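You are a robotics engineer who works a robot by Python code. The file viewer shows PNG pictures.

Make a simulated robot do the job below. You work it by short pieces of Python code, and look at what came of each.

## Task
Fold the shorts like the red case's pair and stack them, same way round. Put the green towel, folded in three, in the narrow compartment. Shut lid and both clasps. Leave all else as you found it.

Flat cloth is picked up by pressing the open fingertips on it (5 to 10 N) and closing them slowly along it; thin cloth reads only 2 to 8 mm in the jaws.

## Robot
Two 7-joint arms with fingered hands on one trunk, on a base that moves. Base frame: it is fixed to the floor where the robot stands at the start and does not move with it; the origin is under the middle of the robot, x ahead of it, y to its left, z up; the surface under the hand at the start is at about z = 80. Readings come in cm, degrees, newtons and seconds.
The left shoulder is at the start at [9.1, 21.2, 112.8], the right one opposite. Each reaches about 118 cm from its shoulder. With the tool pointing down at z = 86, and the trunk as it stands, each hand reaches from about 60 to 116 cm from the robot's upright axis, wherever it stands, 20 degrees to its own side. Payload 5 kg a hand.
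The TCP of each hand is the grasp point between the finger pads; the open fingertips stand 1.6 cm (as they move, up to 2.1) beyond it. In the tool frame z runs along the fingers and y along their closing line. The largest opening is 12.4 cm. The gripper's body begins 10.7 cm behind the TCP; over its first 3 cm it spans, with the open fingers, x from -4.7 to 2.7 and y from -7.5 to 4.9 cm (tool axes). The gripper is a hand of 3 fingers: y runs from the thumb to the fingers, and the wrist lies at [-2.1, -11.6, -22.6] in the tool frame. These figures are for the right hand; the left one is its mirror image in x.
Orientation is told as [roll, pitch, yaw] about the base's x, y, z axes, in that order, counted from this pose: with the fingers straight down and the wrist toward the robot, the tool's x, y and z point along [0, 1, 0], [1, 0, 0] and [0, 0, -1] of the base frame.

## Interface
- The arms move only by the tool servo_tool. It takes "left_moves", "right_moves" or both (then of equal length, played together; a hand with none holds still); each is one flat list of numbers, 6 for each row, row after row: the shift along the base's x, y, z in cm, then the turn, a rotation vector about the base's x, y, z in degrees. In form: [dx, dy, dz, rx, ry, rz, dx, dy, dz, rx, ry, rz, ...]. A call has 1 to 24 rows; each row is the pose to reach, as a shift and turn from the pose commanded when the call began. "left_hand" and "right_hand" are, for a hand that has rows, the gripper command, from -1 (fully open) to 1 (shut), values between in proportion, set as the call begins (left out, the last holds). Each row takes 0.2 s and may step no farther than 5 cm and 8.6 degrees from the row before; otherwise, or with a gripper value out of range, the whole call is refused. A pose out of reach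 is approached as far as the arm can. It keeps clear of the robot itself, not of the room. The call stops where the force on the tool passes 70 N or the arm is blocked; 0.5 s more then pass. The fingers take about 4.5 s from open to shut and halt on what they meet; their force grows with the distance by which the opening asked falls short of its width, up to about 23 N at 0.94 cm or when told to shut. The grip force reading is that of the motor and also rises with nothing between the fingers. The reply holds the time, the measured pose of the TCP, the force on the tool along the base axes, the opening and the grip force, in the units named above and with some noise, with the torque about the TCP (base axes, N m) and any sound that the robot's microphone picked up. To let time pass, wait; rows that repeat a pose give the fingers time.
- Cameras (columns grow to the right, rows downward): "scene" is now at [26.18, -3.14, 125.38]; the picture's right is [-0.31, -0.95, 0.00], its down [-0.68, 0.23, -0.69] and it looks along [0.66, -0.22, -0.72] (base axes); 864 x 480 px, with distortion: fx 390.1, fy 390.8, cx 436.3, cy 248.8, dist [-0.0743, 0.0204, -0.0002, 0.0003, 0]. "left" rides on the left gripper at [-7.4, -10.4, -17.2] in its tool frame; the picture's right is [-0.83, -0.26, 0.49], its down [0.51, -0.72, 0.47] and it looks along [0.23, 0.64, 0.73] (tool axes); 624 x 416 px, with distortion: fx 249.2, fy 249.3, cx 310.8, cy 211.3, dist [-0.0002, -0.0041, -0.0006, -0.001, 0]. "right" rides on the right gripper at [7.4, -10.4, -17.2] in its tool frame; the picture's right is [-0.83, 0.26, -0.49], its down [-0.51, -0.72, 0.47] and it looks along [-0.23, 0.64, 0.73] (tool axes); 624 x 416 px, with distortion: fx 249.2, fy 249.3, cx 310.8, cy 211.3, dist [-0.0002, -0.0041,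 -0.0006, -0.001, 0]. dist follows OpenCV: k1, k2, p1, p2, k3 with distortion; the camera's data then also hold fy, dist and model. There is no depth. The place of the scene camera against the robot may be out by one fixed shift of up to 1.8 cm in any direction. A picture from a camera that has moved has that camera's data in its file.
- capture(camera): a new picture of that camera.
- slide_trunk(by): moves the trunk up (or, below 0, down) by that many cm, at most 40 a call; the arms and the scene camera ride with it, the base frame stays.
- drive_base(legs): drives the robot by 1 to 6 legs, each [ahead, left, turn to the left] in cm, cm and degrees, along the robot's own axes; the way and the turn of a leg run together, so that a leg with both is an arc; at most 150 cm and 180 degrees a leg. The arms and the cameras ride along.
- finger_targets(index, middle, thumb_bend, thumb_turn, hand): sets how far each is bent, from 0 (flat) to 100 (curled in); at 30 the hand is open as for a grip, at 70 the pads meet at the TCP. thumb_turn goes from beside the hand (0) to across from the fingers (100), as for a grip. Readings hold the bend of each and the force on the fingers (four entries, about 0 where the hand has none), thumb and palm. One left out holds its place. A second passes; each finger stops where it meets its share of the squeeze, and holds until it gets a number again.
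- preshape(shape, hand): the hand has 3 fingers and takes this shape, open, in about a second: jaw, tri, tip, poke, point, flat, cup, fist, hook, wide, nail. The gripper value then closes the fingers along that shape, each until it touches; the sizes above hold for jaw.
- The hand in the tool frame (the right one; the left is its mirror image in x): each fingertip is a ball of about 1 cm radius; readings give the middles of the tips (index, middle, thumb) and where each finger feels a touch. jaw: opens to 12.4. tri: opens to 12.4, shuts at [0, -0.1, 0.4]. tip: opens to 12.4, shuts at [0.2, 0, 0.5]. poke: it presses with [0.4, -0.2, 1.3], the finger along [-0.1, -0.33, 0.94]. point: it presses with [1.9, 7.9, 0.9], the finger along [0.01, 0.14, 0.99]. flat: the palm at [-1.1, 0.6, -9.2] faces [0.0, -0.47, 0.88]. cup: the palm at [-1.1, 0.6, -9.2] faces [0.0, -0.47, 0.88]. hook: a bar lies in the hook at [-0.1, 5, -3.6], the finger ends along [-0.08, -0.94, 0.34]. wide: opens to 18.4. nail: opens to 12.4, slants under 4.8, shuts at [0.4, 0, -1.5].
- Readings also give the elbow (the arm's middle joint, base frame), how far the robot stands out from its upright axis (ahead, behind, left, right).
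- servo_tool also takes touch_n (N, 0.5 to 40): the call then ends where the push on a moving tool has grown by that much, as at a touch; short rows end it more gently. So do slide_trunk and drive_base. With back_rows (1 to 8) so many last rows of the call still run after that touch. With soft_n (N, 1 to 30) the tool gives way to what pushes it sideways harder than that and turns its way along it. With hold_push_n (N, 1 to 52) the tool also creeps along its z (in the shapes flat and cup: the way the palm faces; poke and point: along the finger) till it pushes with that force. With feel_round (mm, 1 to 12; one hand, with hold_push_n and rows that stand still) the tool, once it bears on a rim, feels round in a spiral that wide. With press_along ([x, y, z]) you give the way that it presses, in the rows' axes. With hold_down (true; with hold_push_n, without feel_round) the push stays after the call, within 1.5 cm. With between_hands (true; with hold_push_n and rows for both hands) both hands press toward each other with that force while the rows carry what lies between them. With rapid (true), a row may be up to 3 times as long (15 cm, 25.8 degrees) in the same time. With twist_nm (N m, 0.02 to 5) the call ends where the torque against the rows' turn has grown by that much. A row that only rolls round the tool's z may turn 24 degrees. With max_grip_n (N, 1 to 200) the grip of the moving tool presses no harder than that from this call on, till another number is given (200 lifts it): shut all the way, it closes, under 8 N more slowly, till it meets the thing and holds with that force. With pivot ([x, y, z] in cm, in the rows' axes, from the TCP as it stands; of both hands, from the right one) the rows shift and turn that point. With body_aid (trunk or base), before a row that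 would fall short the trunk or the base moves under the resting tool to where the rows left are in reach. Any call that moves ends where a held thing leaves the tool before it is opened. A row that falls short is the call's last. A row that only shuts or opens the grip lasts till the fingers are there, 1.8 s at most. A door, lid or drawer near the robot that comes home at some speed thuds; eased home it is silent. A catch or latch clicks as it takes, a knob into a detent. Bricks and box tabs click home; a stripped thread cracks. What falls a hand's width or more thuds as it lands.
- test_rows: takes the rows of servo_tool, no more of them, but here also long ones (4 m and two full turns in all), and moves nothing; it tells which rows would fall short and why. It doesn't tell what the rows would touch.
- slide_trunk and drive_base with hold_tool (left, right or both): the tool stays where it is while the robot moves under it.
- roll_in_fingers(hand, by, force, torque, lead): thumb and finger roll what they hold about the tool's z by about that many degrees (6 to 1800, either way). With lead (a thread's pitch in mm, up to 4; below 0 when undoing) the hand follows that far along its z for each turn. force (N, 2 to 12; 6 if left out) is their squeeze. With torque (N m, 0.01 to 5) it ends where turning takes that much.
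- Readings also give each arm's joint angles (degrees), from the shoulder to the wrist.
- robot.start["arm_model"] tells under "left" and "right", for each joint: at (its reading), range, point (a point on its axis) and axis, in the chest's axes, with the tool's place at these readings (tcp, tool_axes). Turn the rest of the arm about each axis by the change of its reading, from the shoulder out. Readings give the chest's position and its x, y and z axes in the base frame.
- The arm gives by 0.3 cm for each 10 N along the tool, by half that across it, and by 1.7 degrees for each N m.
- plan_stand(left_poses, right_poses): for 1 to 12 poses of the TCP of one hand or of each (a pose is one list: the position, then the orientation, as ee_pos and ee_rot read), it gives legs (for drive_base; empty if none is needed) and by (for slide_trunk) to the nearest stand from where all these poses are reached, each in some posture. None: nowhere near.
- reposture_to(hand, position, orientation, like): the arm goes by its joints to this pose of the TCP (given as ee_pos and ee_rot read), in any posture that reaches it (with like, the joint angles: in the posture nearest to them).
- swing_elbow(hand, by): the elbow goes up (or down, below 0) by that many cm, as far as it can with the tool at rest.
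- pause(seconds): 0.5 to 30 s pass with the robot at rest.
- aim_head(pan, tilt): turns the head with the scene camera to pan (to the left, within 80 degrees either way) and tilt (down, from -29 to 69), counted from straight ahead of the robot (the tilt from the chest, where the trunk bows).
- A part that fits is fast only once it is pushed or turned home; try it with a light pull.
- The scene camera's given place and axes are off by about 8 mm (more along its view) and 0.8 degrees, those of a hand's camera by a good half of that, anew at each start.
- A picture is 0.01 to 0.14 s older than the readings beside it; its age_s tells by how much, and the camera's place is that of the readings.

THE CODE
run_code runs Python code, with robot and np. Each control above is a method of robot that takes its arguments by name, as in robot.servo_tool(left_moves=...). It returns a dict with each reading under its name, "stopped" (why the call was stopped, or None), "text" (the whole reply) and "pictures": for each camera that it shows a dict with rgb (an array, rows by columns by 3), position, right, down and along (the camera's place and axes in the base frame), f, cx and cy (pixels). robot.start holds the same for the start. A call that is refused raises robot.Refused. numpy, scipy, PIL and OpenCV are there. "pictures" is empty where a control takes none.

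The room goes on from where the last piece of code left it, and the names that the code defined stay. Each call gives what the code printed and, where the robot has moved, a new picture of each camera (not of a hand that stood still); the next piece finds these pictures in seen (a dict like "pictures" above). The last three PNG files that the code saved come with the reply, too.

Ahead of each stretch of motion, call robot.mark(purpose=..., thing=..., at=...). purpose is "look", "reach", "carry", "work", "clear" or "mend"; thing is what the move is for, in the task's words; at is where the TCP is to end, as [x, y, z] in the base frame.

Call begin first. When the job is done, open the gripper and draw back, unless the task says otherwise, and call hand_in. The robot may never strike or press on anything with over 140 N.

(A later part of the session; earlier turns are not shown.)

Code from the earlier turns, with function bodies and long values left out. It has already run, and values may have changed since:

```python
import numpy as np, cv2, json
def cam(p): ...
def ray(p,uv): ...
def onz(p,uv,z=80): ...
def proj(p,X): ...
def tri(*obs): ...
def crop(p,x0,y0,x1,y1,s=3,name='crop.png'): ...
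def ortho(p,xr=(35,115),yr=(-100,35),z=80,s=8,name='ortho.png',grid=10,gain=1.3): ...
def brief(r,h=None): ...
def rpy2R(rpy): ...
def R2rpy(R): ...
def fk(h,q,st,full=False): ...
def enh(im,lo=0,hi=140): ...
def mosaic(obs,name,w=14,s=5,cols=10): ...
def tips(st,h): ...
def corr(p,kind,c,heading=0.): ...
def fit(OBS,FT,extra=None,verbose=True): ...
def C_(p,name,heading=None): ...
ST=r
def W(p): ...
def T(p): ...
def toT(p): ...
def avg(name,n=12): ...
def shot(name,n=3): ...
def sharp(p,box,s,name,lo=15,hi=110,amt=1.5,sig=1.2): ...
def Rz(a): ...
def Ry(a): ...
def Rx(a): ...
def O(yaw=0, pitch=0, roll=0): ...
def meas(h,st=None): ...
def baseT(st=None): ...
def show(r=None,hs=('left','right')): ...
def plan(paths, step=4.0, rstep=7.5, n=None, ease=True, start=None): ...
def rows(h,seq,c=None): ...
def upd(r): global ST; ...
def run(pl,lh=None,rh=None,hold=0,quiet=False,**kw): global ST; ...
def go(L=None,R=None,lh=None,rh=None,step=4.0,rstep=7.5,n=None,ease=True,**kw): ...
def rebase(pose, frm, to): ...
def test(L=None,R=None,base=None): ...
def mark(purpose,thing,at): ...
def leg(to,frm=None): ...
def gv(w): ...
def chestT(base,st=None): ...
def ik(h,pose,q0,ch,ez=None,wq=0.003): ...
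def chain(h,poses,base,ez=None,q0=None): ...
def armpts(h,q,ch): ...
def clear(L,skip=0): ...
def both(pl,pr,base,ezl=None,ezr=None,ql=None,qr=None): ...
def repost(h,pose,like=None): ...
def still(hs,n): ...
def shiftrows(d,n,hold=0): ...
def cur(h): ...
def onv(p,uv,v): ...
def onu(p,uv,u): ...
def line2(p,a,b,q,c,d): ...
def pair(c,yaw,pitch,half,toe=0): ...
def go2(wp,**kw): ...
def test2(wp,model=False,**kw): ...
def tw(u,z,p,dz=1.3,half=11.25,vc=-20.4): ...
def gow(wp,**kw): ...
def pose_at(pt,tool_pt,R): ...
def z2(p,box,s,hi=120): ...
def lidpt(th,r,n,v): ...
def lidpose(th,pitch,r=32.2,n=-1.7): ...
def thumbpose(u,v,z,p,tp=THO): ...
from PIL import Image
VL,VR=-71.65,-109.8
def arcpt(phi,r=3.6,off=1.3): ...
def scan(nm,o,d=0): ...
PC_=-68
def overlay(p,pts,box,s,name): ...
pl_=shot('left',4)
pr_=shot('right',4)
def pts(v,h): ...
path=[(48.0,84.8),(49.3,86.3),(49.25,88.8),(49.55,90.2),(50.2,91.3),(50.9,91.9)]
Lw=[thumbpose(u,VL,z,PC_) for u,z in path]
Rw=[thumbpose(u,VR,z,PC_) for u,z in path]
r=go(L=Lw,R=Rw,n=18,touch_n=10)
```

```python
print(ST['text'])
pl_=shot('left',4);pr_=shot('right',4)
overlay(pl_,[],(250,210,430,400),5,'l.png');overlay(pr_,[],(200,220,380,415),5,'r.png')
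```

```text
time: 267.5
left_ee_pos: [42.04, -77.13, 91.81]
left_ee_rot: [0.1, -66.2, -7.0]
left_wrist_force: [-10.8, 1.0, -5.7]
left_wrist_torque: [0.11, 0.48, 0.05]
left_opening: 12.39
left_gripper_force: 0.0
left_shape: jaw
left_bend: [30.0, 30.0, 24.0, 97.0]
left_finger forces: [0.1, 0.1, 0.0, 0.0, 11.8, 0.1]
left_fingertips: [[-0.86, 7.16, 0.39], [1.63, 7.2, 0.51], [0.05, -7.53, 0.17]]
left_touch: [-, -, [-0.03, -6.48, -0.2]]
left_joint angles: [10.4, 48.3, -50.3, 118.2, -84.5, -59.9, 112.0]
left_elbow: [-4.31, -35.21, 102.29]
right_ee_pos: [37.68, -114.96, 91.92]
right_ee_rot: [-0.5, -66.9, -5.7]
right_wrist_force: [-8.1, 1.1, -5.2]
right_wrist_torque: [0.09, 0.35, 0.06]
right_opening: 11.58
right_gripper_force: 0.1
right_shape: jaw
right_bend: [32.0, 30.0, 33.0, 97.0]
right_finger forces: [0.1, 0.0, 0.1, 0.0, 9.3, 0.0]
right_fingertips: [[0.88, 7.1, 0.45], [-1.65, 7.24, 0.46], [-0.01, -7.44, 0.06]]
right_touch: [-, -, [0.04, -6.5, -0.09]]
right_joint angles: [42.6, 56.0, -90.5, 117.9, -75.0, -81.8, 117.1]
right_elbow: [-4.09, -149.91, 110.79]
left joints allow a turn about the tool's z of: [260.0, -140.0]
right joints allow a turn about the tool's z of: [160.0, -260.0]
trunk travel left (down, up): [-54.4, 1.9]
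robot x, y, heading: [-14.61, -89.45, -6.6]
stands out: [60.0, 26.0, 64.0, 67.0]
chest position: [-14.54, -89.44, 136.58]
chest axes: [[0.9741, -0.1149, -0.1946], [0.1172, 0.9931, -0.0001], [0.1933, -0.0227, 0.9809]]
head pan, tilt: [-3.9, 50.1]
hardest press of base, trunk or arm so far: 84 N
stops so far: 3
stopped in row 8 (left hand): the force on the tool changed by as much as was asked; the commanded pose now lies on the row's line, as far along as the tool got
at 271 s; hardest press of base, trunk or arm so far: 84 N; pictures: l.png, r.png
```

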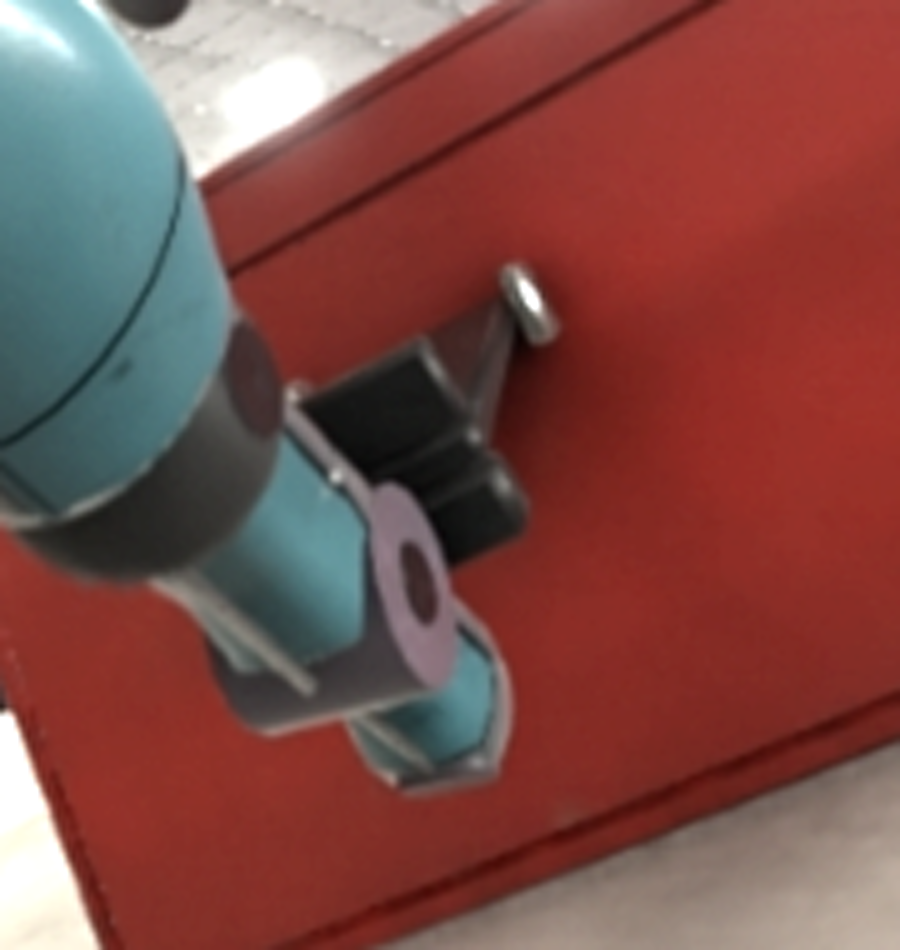

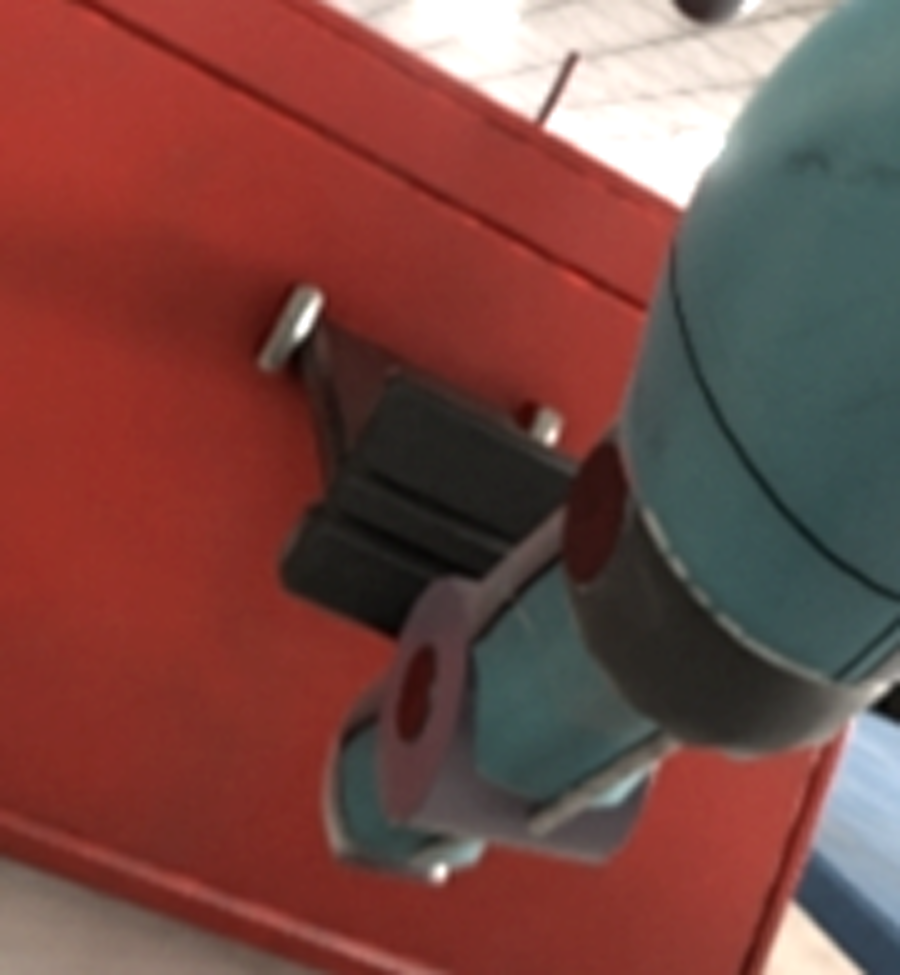

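```python
path=[(47.65,86.0),(47.25,87.5),(47.3,89.0),(48.0,90.8),(48.9,91.9)]
Lw=[thumbpose(u,VL,z,PC_) for u,z in path];Rw=[thumbpose(u,VR,z,PC_) for u,z in path]
mark('work','both clasps',Rw[-1][0])
r=go(L=Lw,R=Rw,n=11,touch_n=16)
print([l for l in r['text'].split('\n') if 'sound' in l.lower() or 'heard' in l.lower() or 'click' in l.lower() or 'touch' in l])
for h in('left','right'): print(h,[T(x).round(1) for x in tips(ST,h)])
```

```text
t 275.1 stopped: None base [ -4.1 -90.6   0.1] trunk [-54.4, 1.9]
 left: [ 51.9 -71.7  98.8] rpy [ -0. -69.   1.] F [-0.3  0.1 -0.2] open 11.32 grip 0.0 ff [0.0, 0.1, 0.0, 0.1, 0.6, 0.1] elbow [  1. -34. 104.] q [12, 50, -48, 125, -80, -60, 106]
 right: [  51.7 -109.8   98.8] rpy [  0. -69.  -0.] F [-0.3 -0.3  0. ] open 11.25 grip 0.1 ff [0.0, 0.0, 0.1, 0.0, 0.5, 0.0] elbow [  14. -151.  113.] q [45, 59, -88, 125, -72, -81, 113]
['left_touch: [-, -, [-0.13, -5.93, 0.78]]', 'right_touch: [-, -, [0.08, -5.68, 0.95]]']
left [array([ 54.9, -72.5, 105.4]), array([ 55. , -70. , 105.3]), array([ 49.6, -71.7,  92.6])]
right [array([  54.7, -109. ,  105.2]), array([  54.8, -111.5,  105.3]), array([  49.7, -109.7,   92.5])]
at 275 s; hardest press of base, trunk or arm so far: 84 N; pictures: scene, right, left
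```

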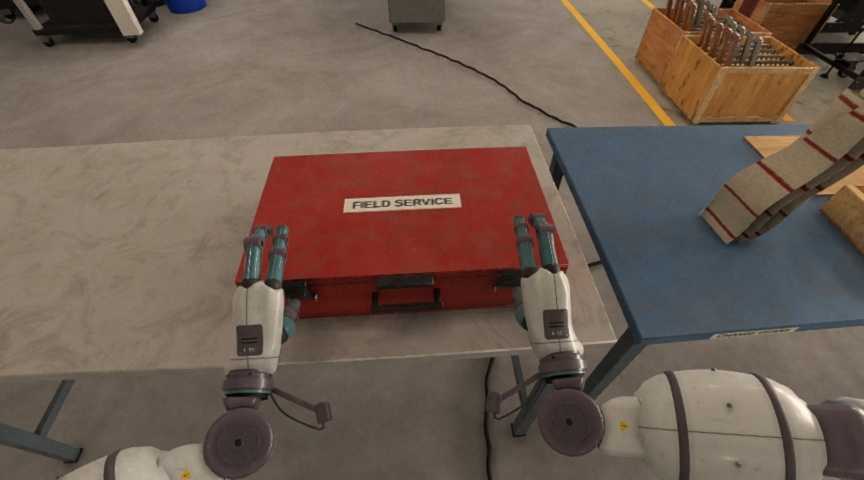

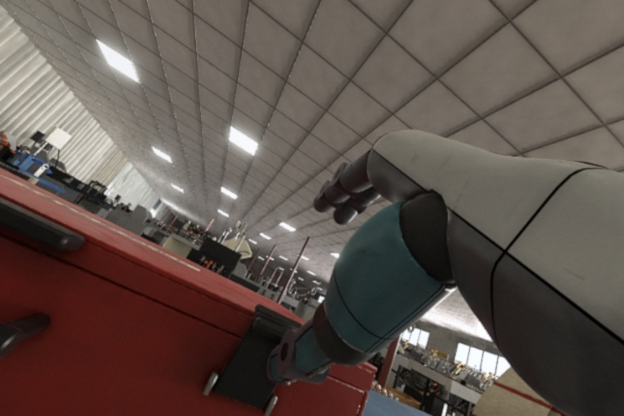

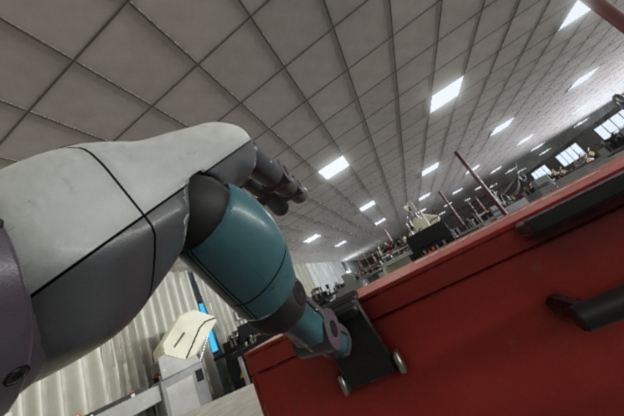

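```python
path=[(50.1,92.1),(51.7,92.0)]
Lw=[thumbpose(u,VL,z,PC_) for u,z in path];Rw=[thumbpose(u,VR,z,PC_) for u,z in path]
mark('work','both clasps',Rw[-1][0])
r=go(L=Lw,R=Rw,n=9,touch_n=7)
def snd(r): print([l for l in r['text'].split('\n') if any(k in l.lower() for k in('sound','heard','click','touch','microph'))])
snd(r)
for h in('left','right'): print(h,[T(x).round(1) for x in tips(ST,h)])
```

```text
t 277.8 stopped: None base [ -4.1 -90.5   0.1] trunk [-54.4, 1.9]
 left: [ 54.2 -71.6  98.8] rpy [ -0. -68.   0.] F [0.3 0.4 0.4] open 12.19 grip 0.2 ff [0.0, 0.0, 0.0, 0.0, 0.0, 0.0] elbow [  2. -35. 103.] q [14, 49, -47, 123, -78, -58, 106]
 right: [  54.2 -109.9   98.8] rpy [  0. -68.  -0.] F [-0.  -0.6  0. ] open 12.12 grip 0.2 ff [0.0, 0.0, 0.0, 0.0, 0.0, 0.0] elbow [  14. -150.  113.] q [46, 58, -86, 123, -70, -79, 113]
['heard: click, click']
left [array([ 57.2, -72.5, 105.3]), array([ 57.4, -70. , 105.3]), array([ 51.7, -71.7,  92. ])]
right [array([  57.3, -109. ,  105.2]), array([  57.3, -111.5,  105.3]), array([  51.7, -109.9,   92. ])]
at 278 s; hardest press of base, trunk or arm so far: 84 N; pictures: scene, right, left
```

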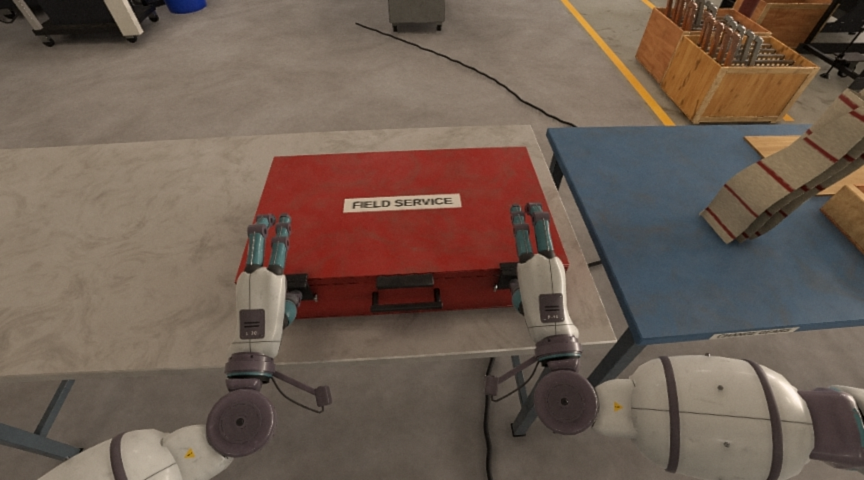

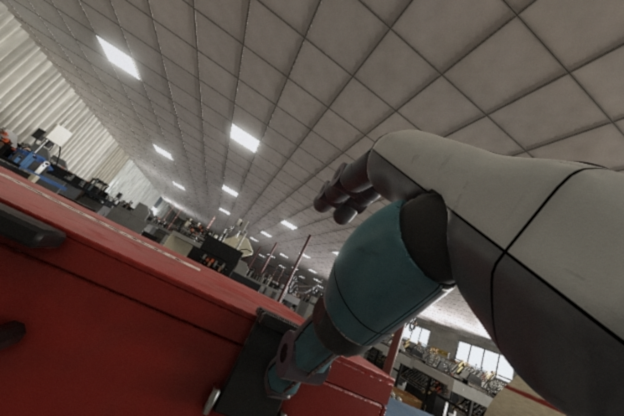

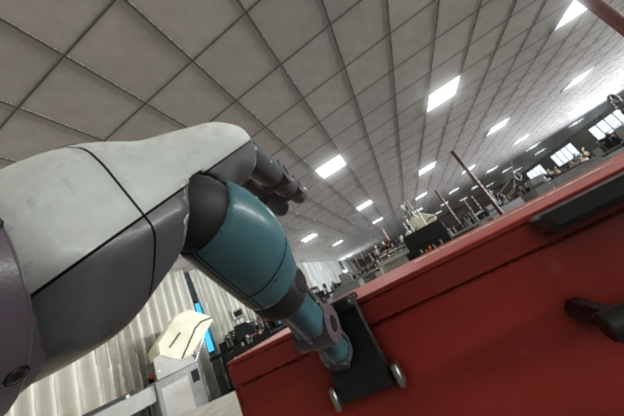

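```python
pl_=shot('left',4);pr_=shot('right',4);ps_=shot('scene',4)
overlay(pl_,[],(280,260,460,416),6,'l.png');overlay(pr_,[],(150,270,350,416),6,'r.png');overlay(ps_,[],(230,240,590,340),5,'c.png')
```

```text
at 278 s; hardest press of base, trunk or arm so far: 84 N; pictures: l.png, r.png, c.png
```

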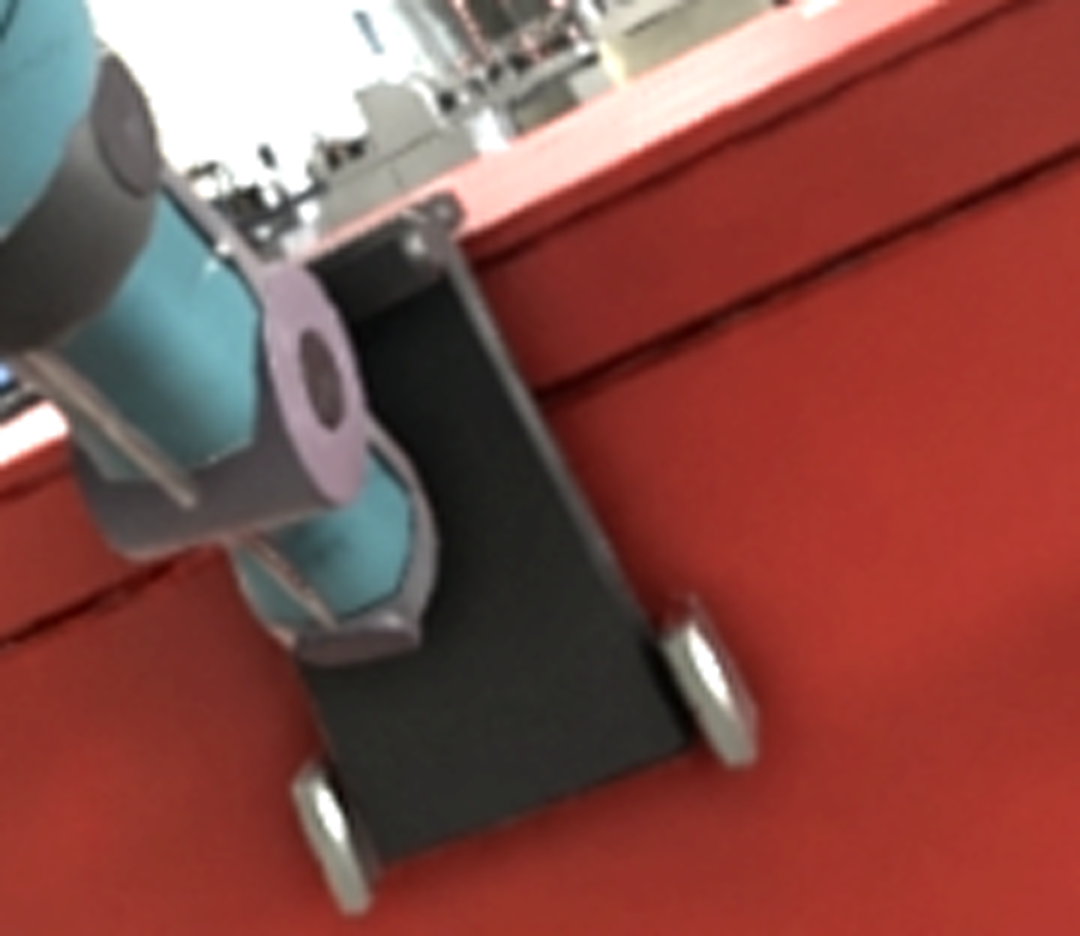

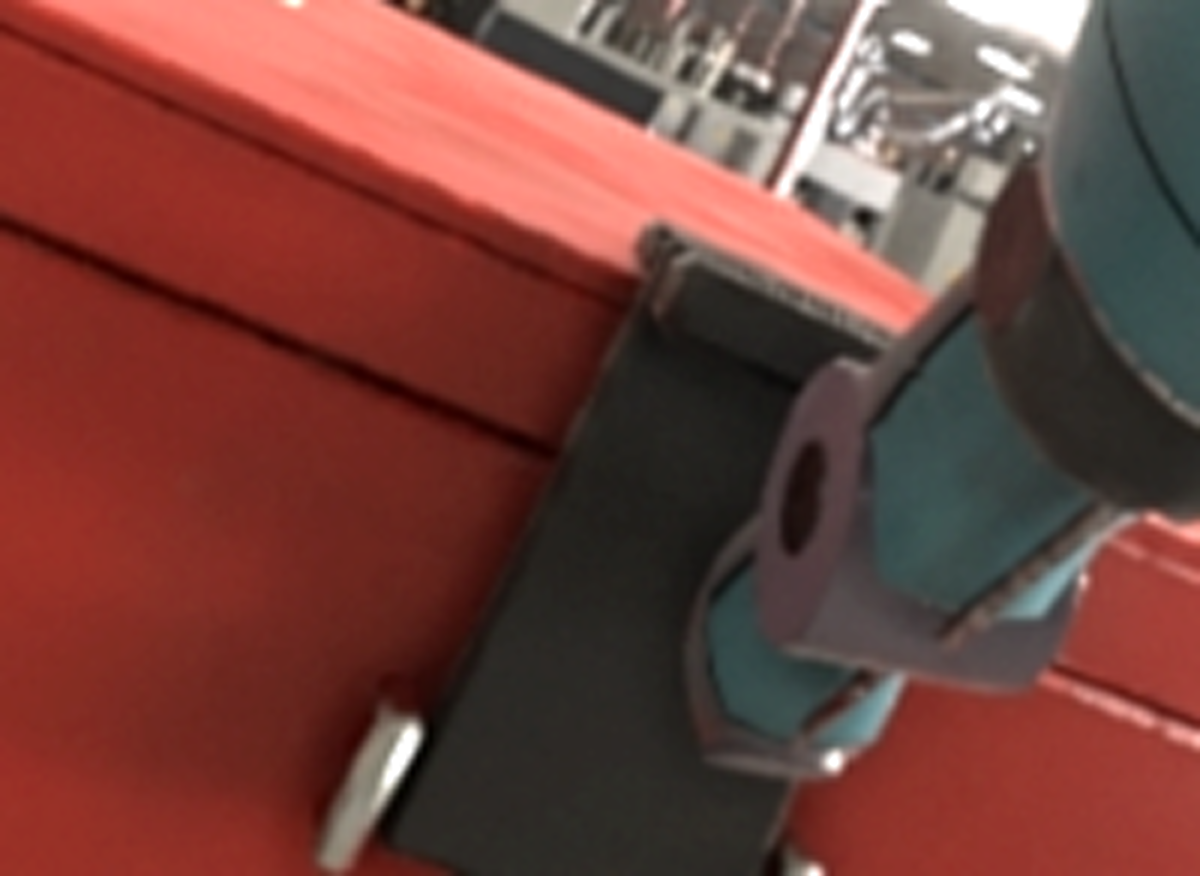

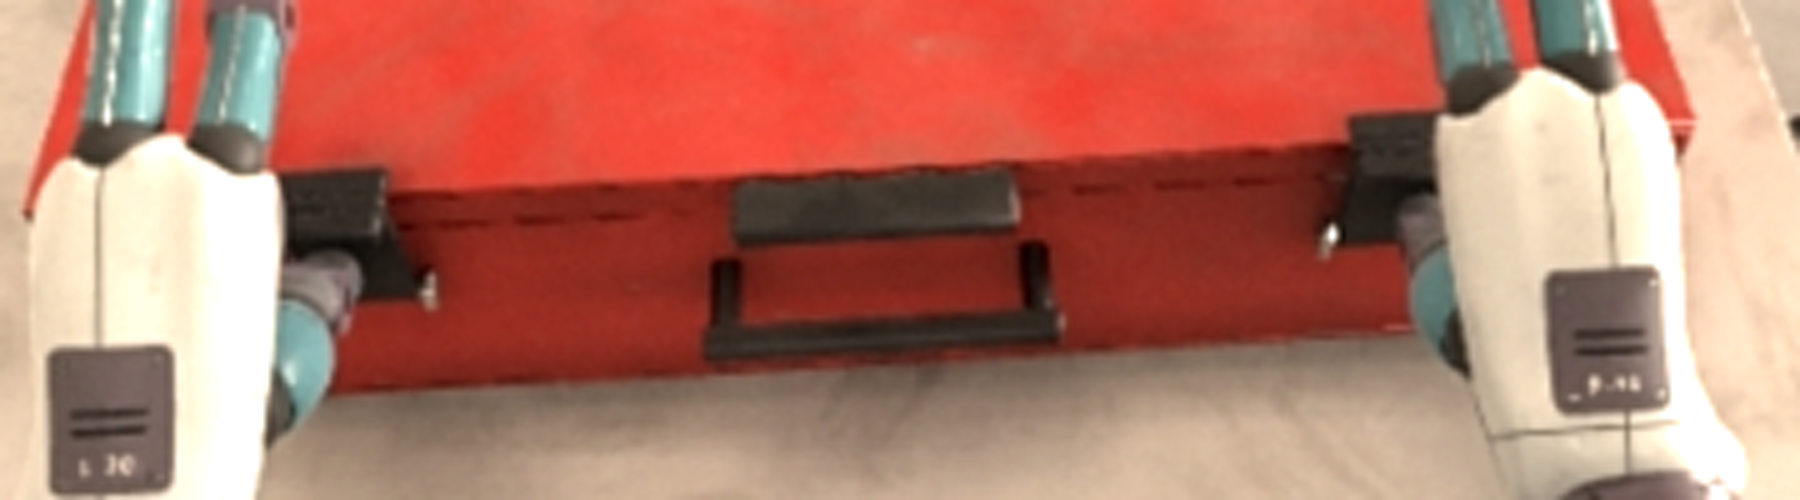

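```python
Lw=[thumbpose(52.7,VL,92.0,PC_)];Rw=[thumbpose(52.7,VR,92.0,PC_)]
mark('work','both clasps',Rw[-1][0])
r=go(L=Lw,R=Rw,n=6,ease=False,touch_n=4)
snd(r)
for h in('left','right'): print(h,[T(x).round(2) for x in tips(ST,h)])
```

```text
t 279.6 stopped: stopped in row 6 (left hand): the force on the tool changed by as much as was asked; the commanded pose now lies on the row's line, as far along as the tool got base [ -4.1 -90.6   0.1] trunk [-54.4, 1.9]
 left: [ 54.6 -71.7  98.8] rpy [ -0. -68.  -0.] F [-2.6 -0.4  0.3] open 12.39 grip 0.0 ff [0.0, 0.0, 0.1, 0.0, 2.5, 0.1] elbow [  2. -35. 103.] q [14, 49, -47, 123, -77, -57, 105]
 right: [  54.8 -109.8   98.8] rpy [ -1. -67.   1.] F [-1.1 -0.6 -0.2] open 11.57 grip 0.0 ff [0.0, 0.0, 0.0, 0.1, 1.3, 0.1] elbow [  15. -150.  113.] q [47, 58, -87, 123, -69, -78, 112]
['left_touch: [-, -, [-0.05, -6.95, 0.98]]', 'right_touch: [-, -, [-0.05, -7.0, 1.12]]']
left [array([ 57.7 , -72.53, 105.25]), array([ 57.83, -70.04, 105.24]), array([ 52.14, -71.69,  91.91])]
right [array([  57.91, -108.85,  105.17]), array([  57.98, -111.38,  105.32]), array([  52.08, -109.83,   91.9 ])]
at 280 s; hardest press of base, trunk or arm so far: 84 N; pictures: scene, right, left
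```

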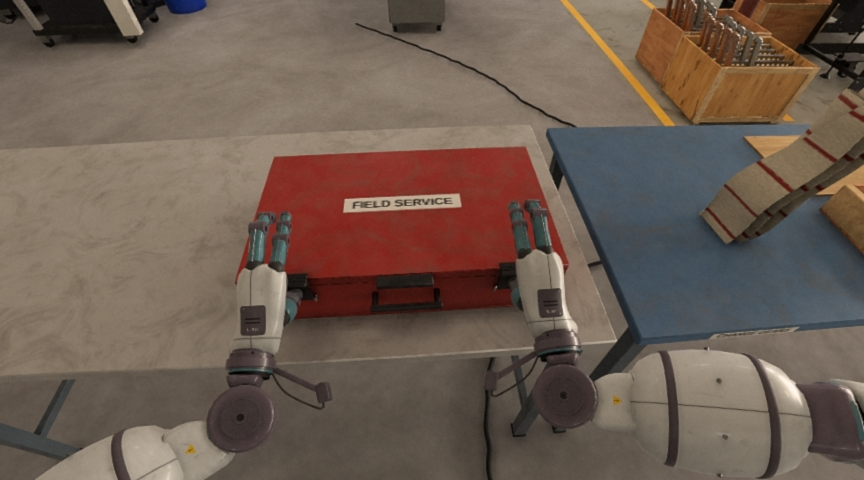

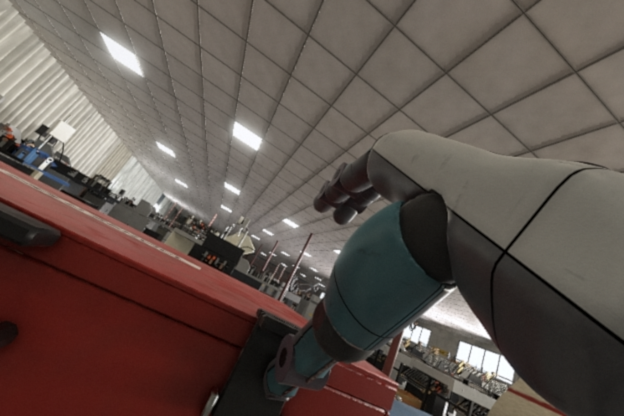

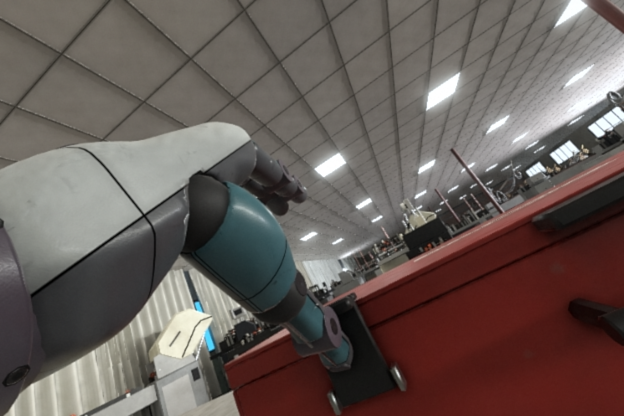

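```python
Lw=[(np.array([50.0,VL,98.9]),O(0,-68)),(np.array([42.5,VL+0.5,100.5]),O(0,-68))]
Rw=[(np.array([50.0,VR,98.9]),O(0,-68)),(np.array([42.5,VR-0.5,100.5]),O(0,-68))]
test(L=Lw,R=Rw)
```

```text
every row is in reach
at 280 s; hardest press of base, trunk or arm so far: 84 N; pictures: scene
```

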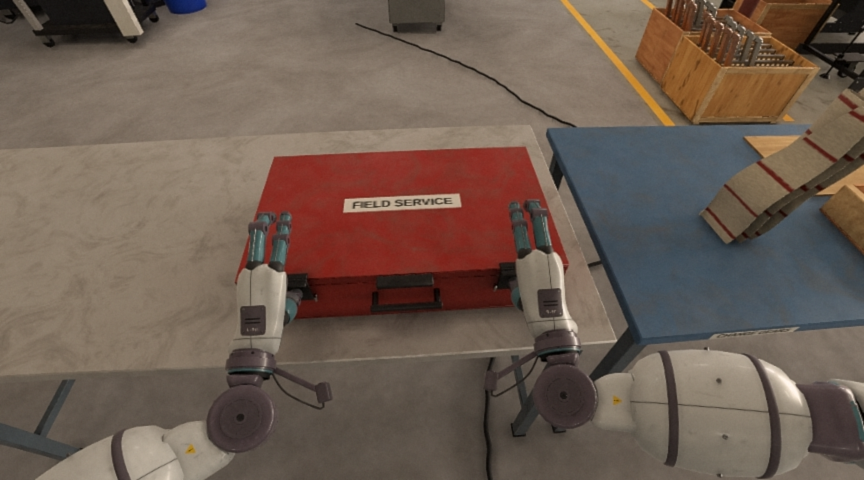

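```python
mark('clear','both clasps',Rw[-1][0])
r=go(L=Lw,R=Rw,lh=-1,rh=-1,step=2.5)
snd(r)
pl_=shot('left',4);pr_=shot('right',4);ps_=shot('scene',4)
overlay(ps_,[],(200,120,620,370),4,'c.png')
for px in((274,157),(528,147)): print(np.round(onz(ps_,px,93.4),1))
```

```text
t 281.4 stopped: None base [ -4.1 -90.6   0.1] trunk [-54.4, 1.9]
 left: [ 42.7 -71.1 100.5] rpy [ -0. -68.   0.] F [0.  0.  0.3] open 11.89 grip 0.0 ff [0.0, 0.0, 0.1, 0.0, 0.0, 0.0] elbow [ -4. -31. 107.] q [2, 56, -49, 134, -85, -66, 106]
 right: [  42.6 -110.3  100.5] rpy [  0. -68.  -0.] F [ 0.6 -0.4 -0.2] open 11.91 grip 0.1 ff [0.0, 0.1, 0.0, 0.1, 0.0, 0.0] elbow [  10. -153.  114.] q [40, 64, -92, 134, -78, -87, 109]
[]
[ 89.9 -60.7  93.4]
[  90.  -121.2   93.4]
at 281 s; hardest press of base, trunk or arm so far: 84 N; pictures: scene, right, left, c.png
```

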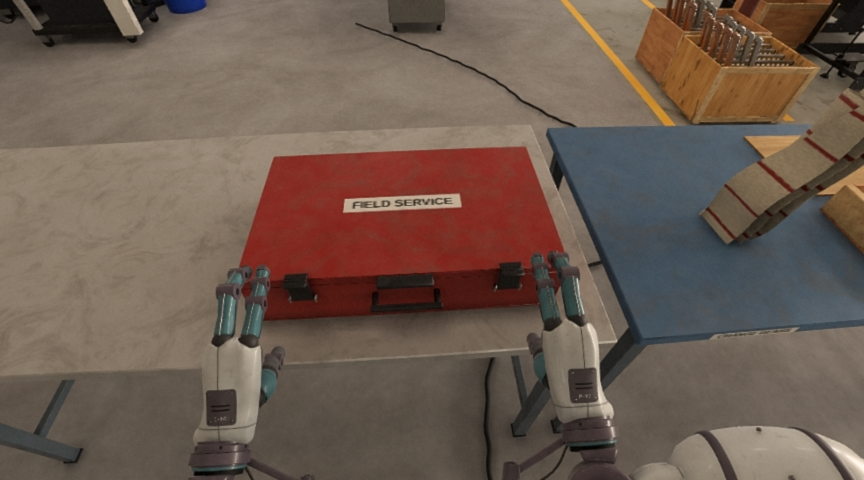

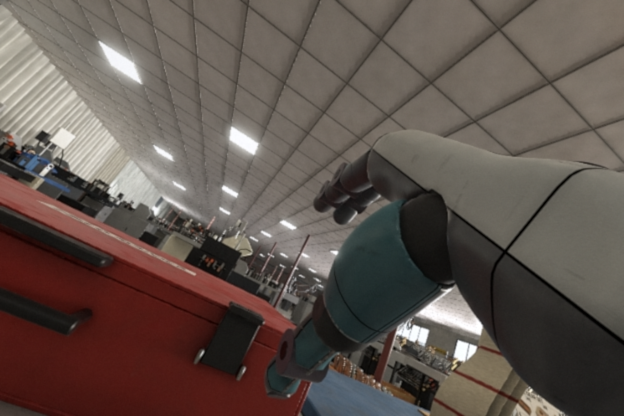

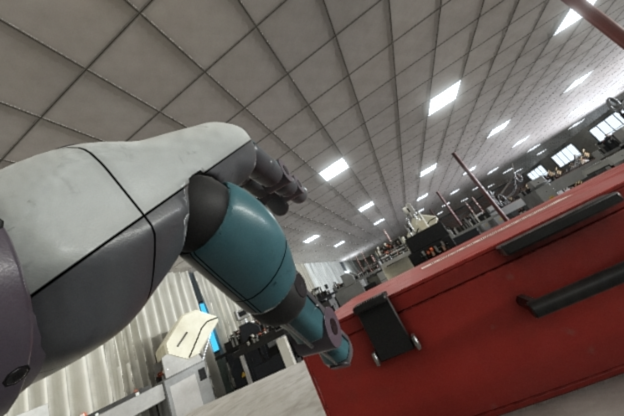

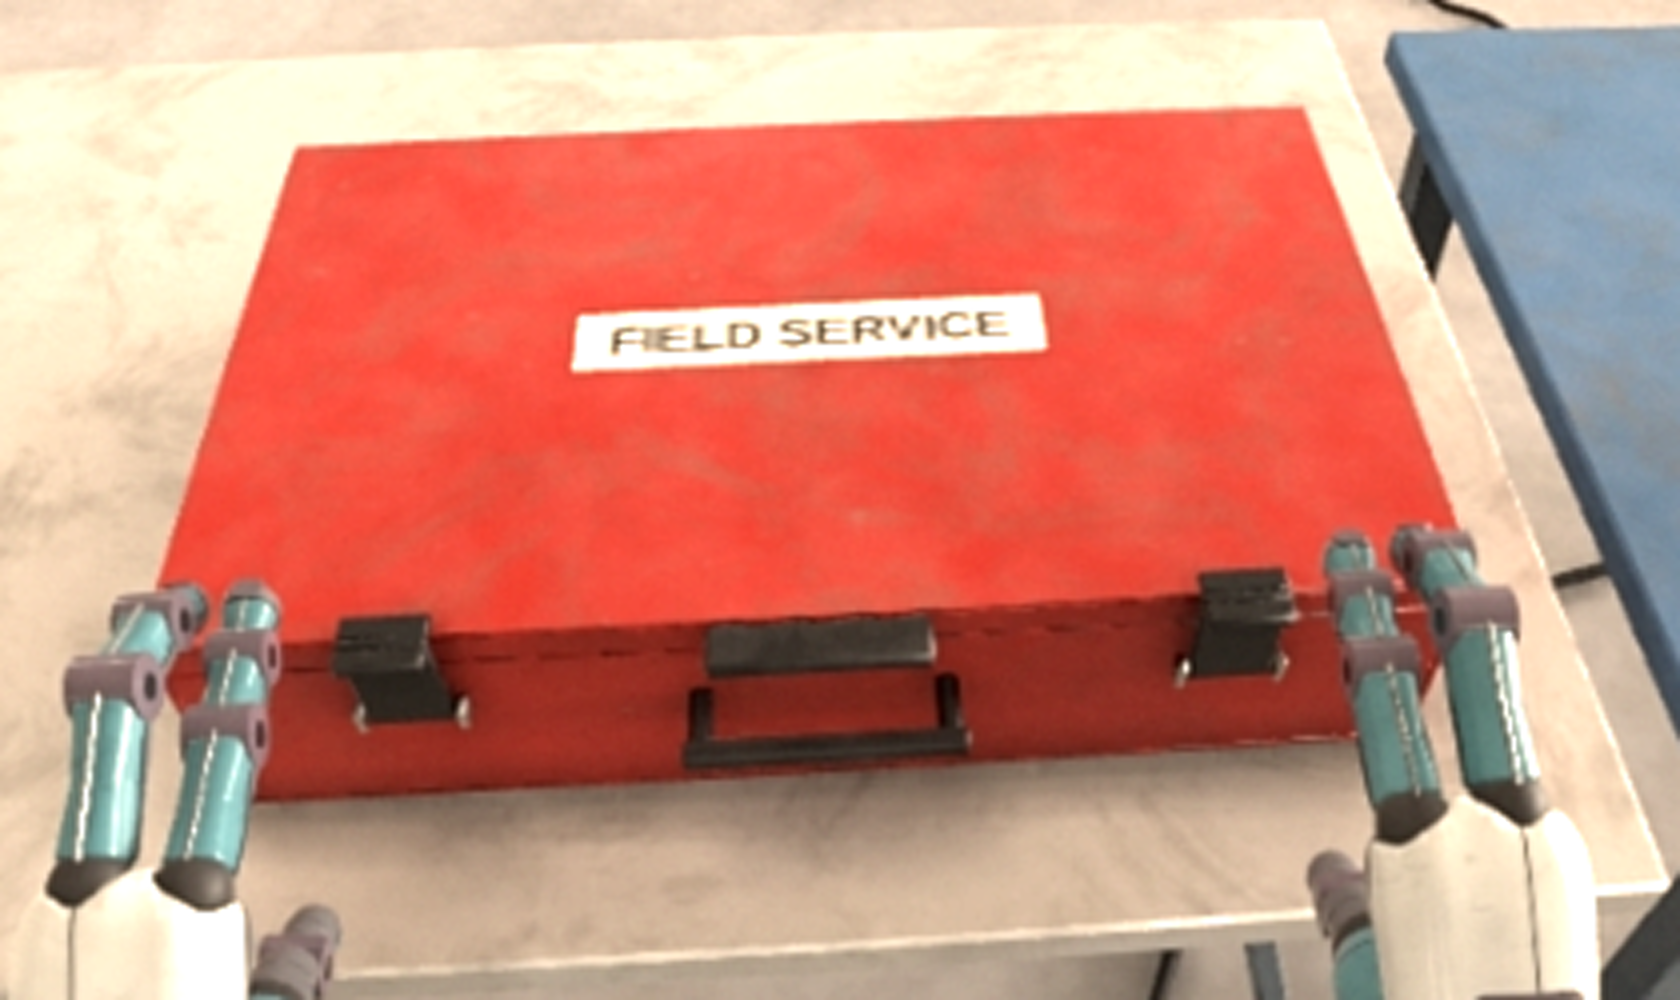

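Request:
hand_in()

```text
Handed in.
```

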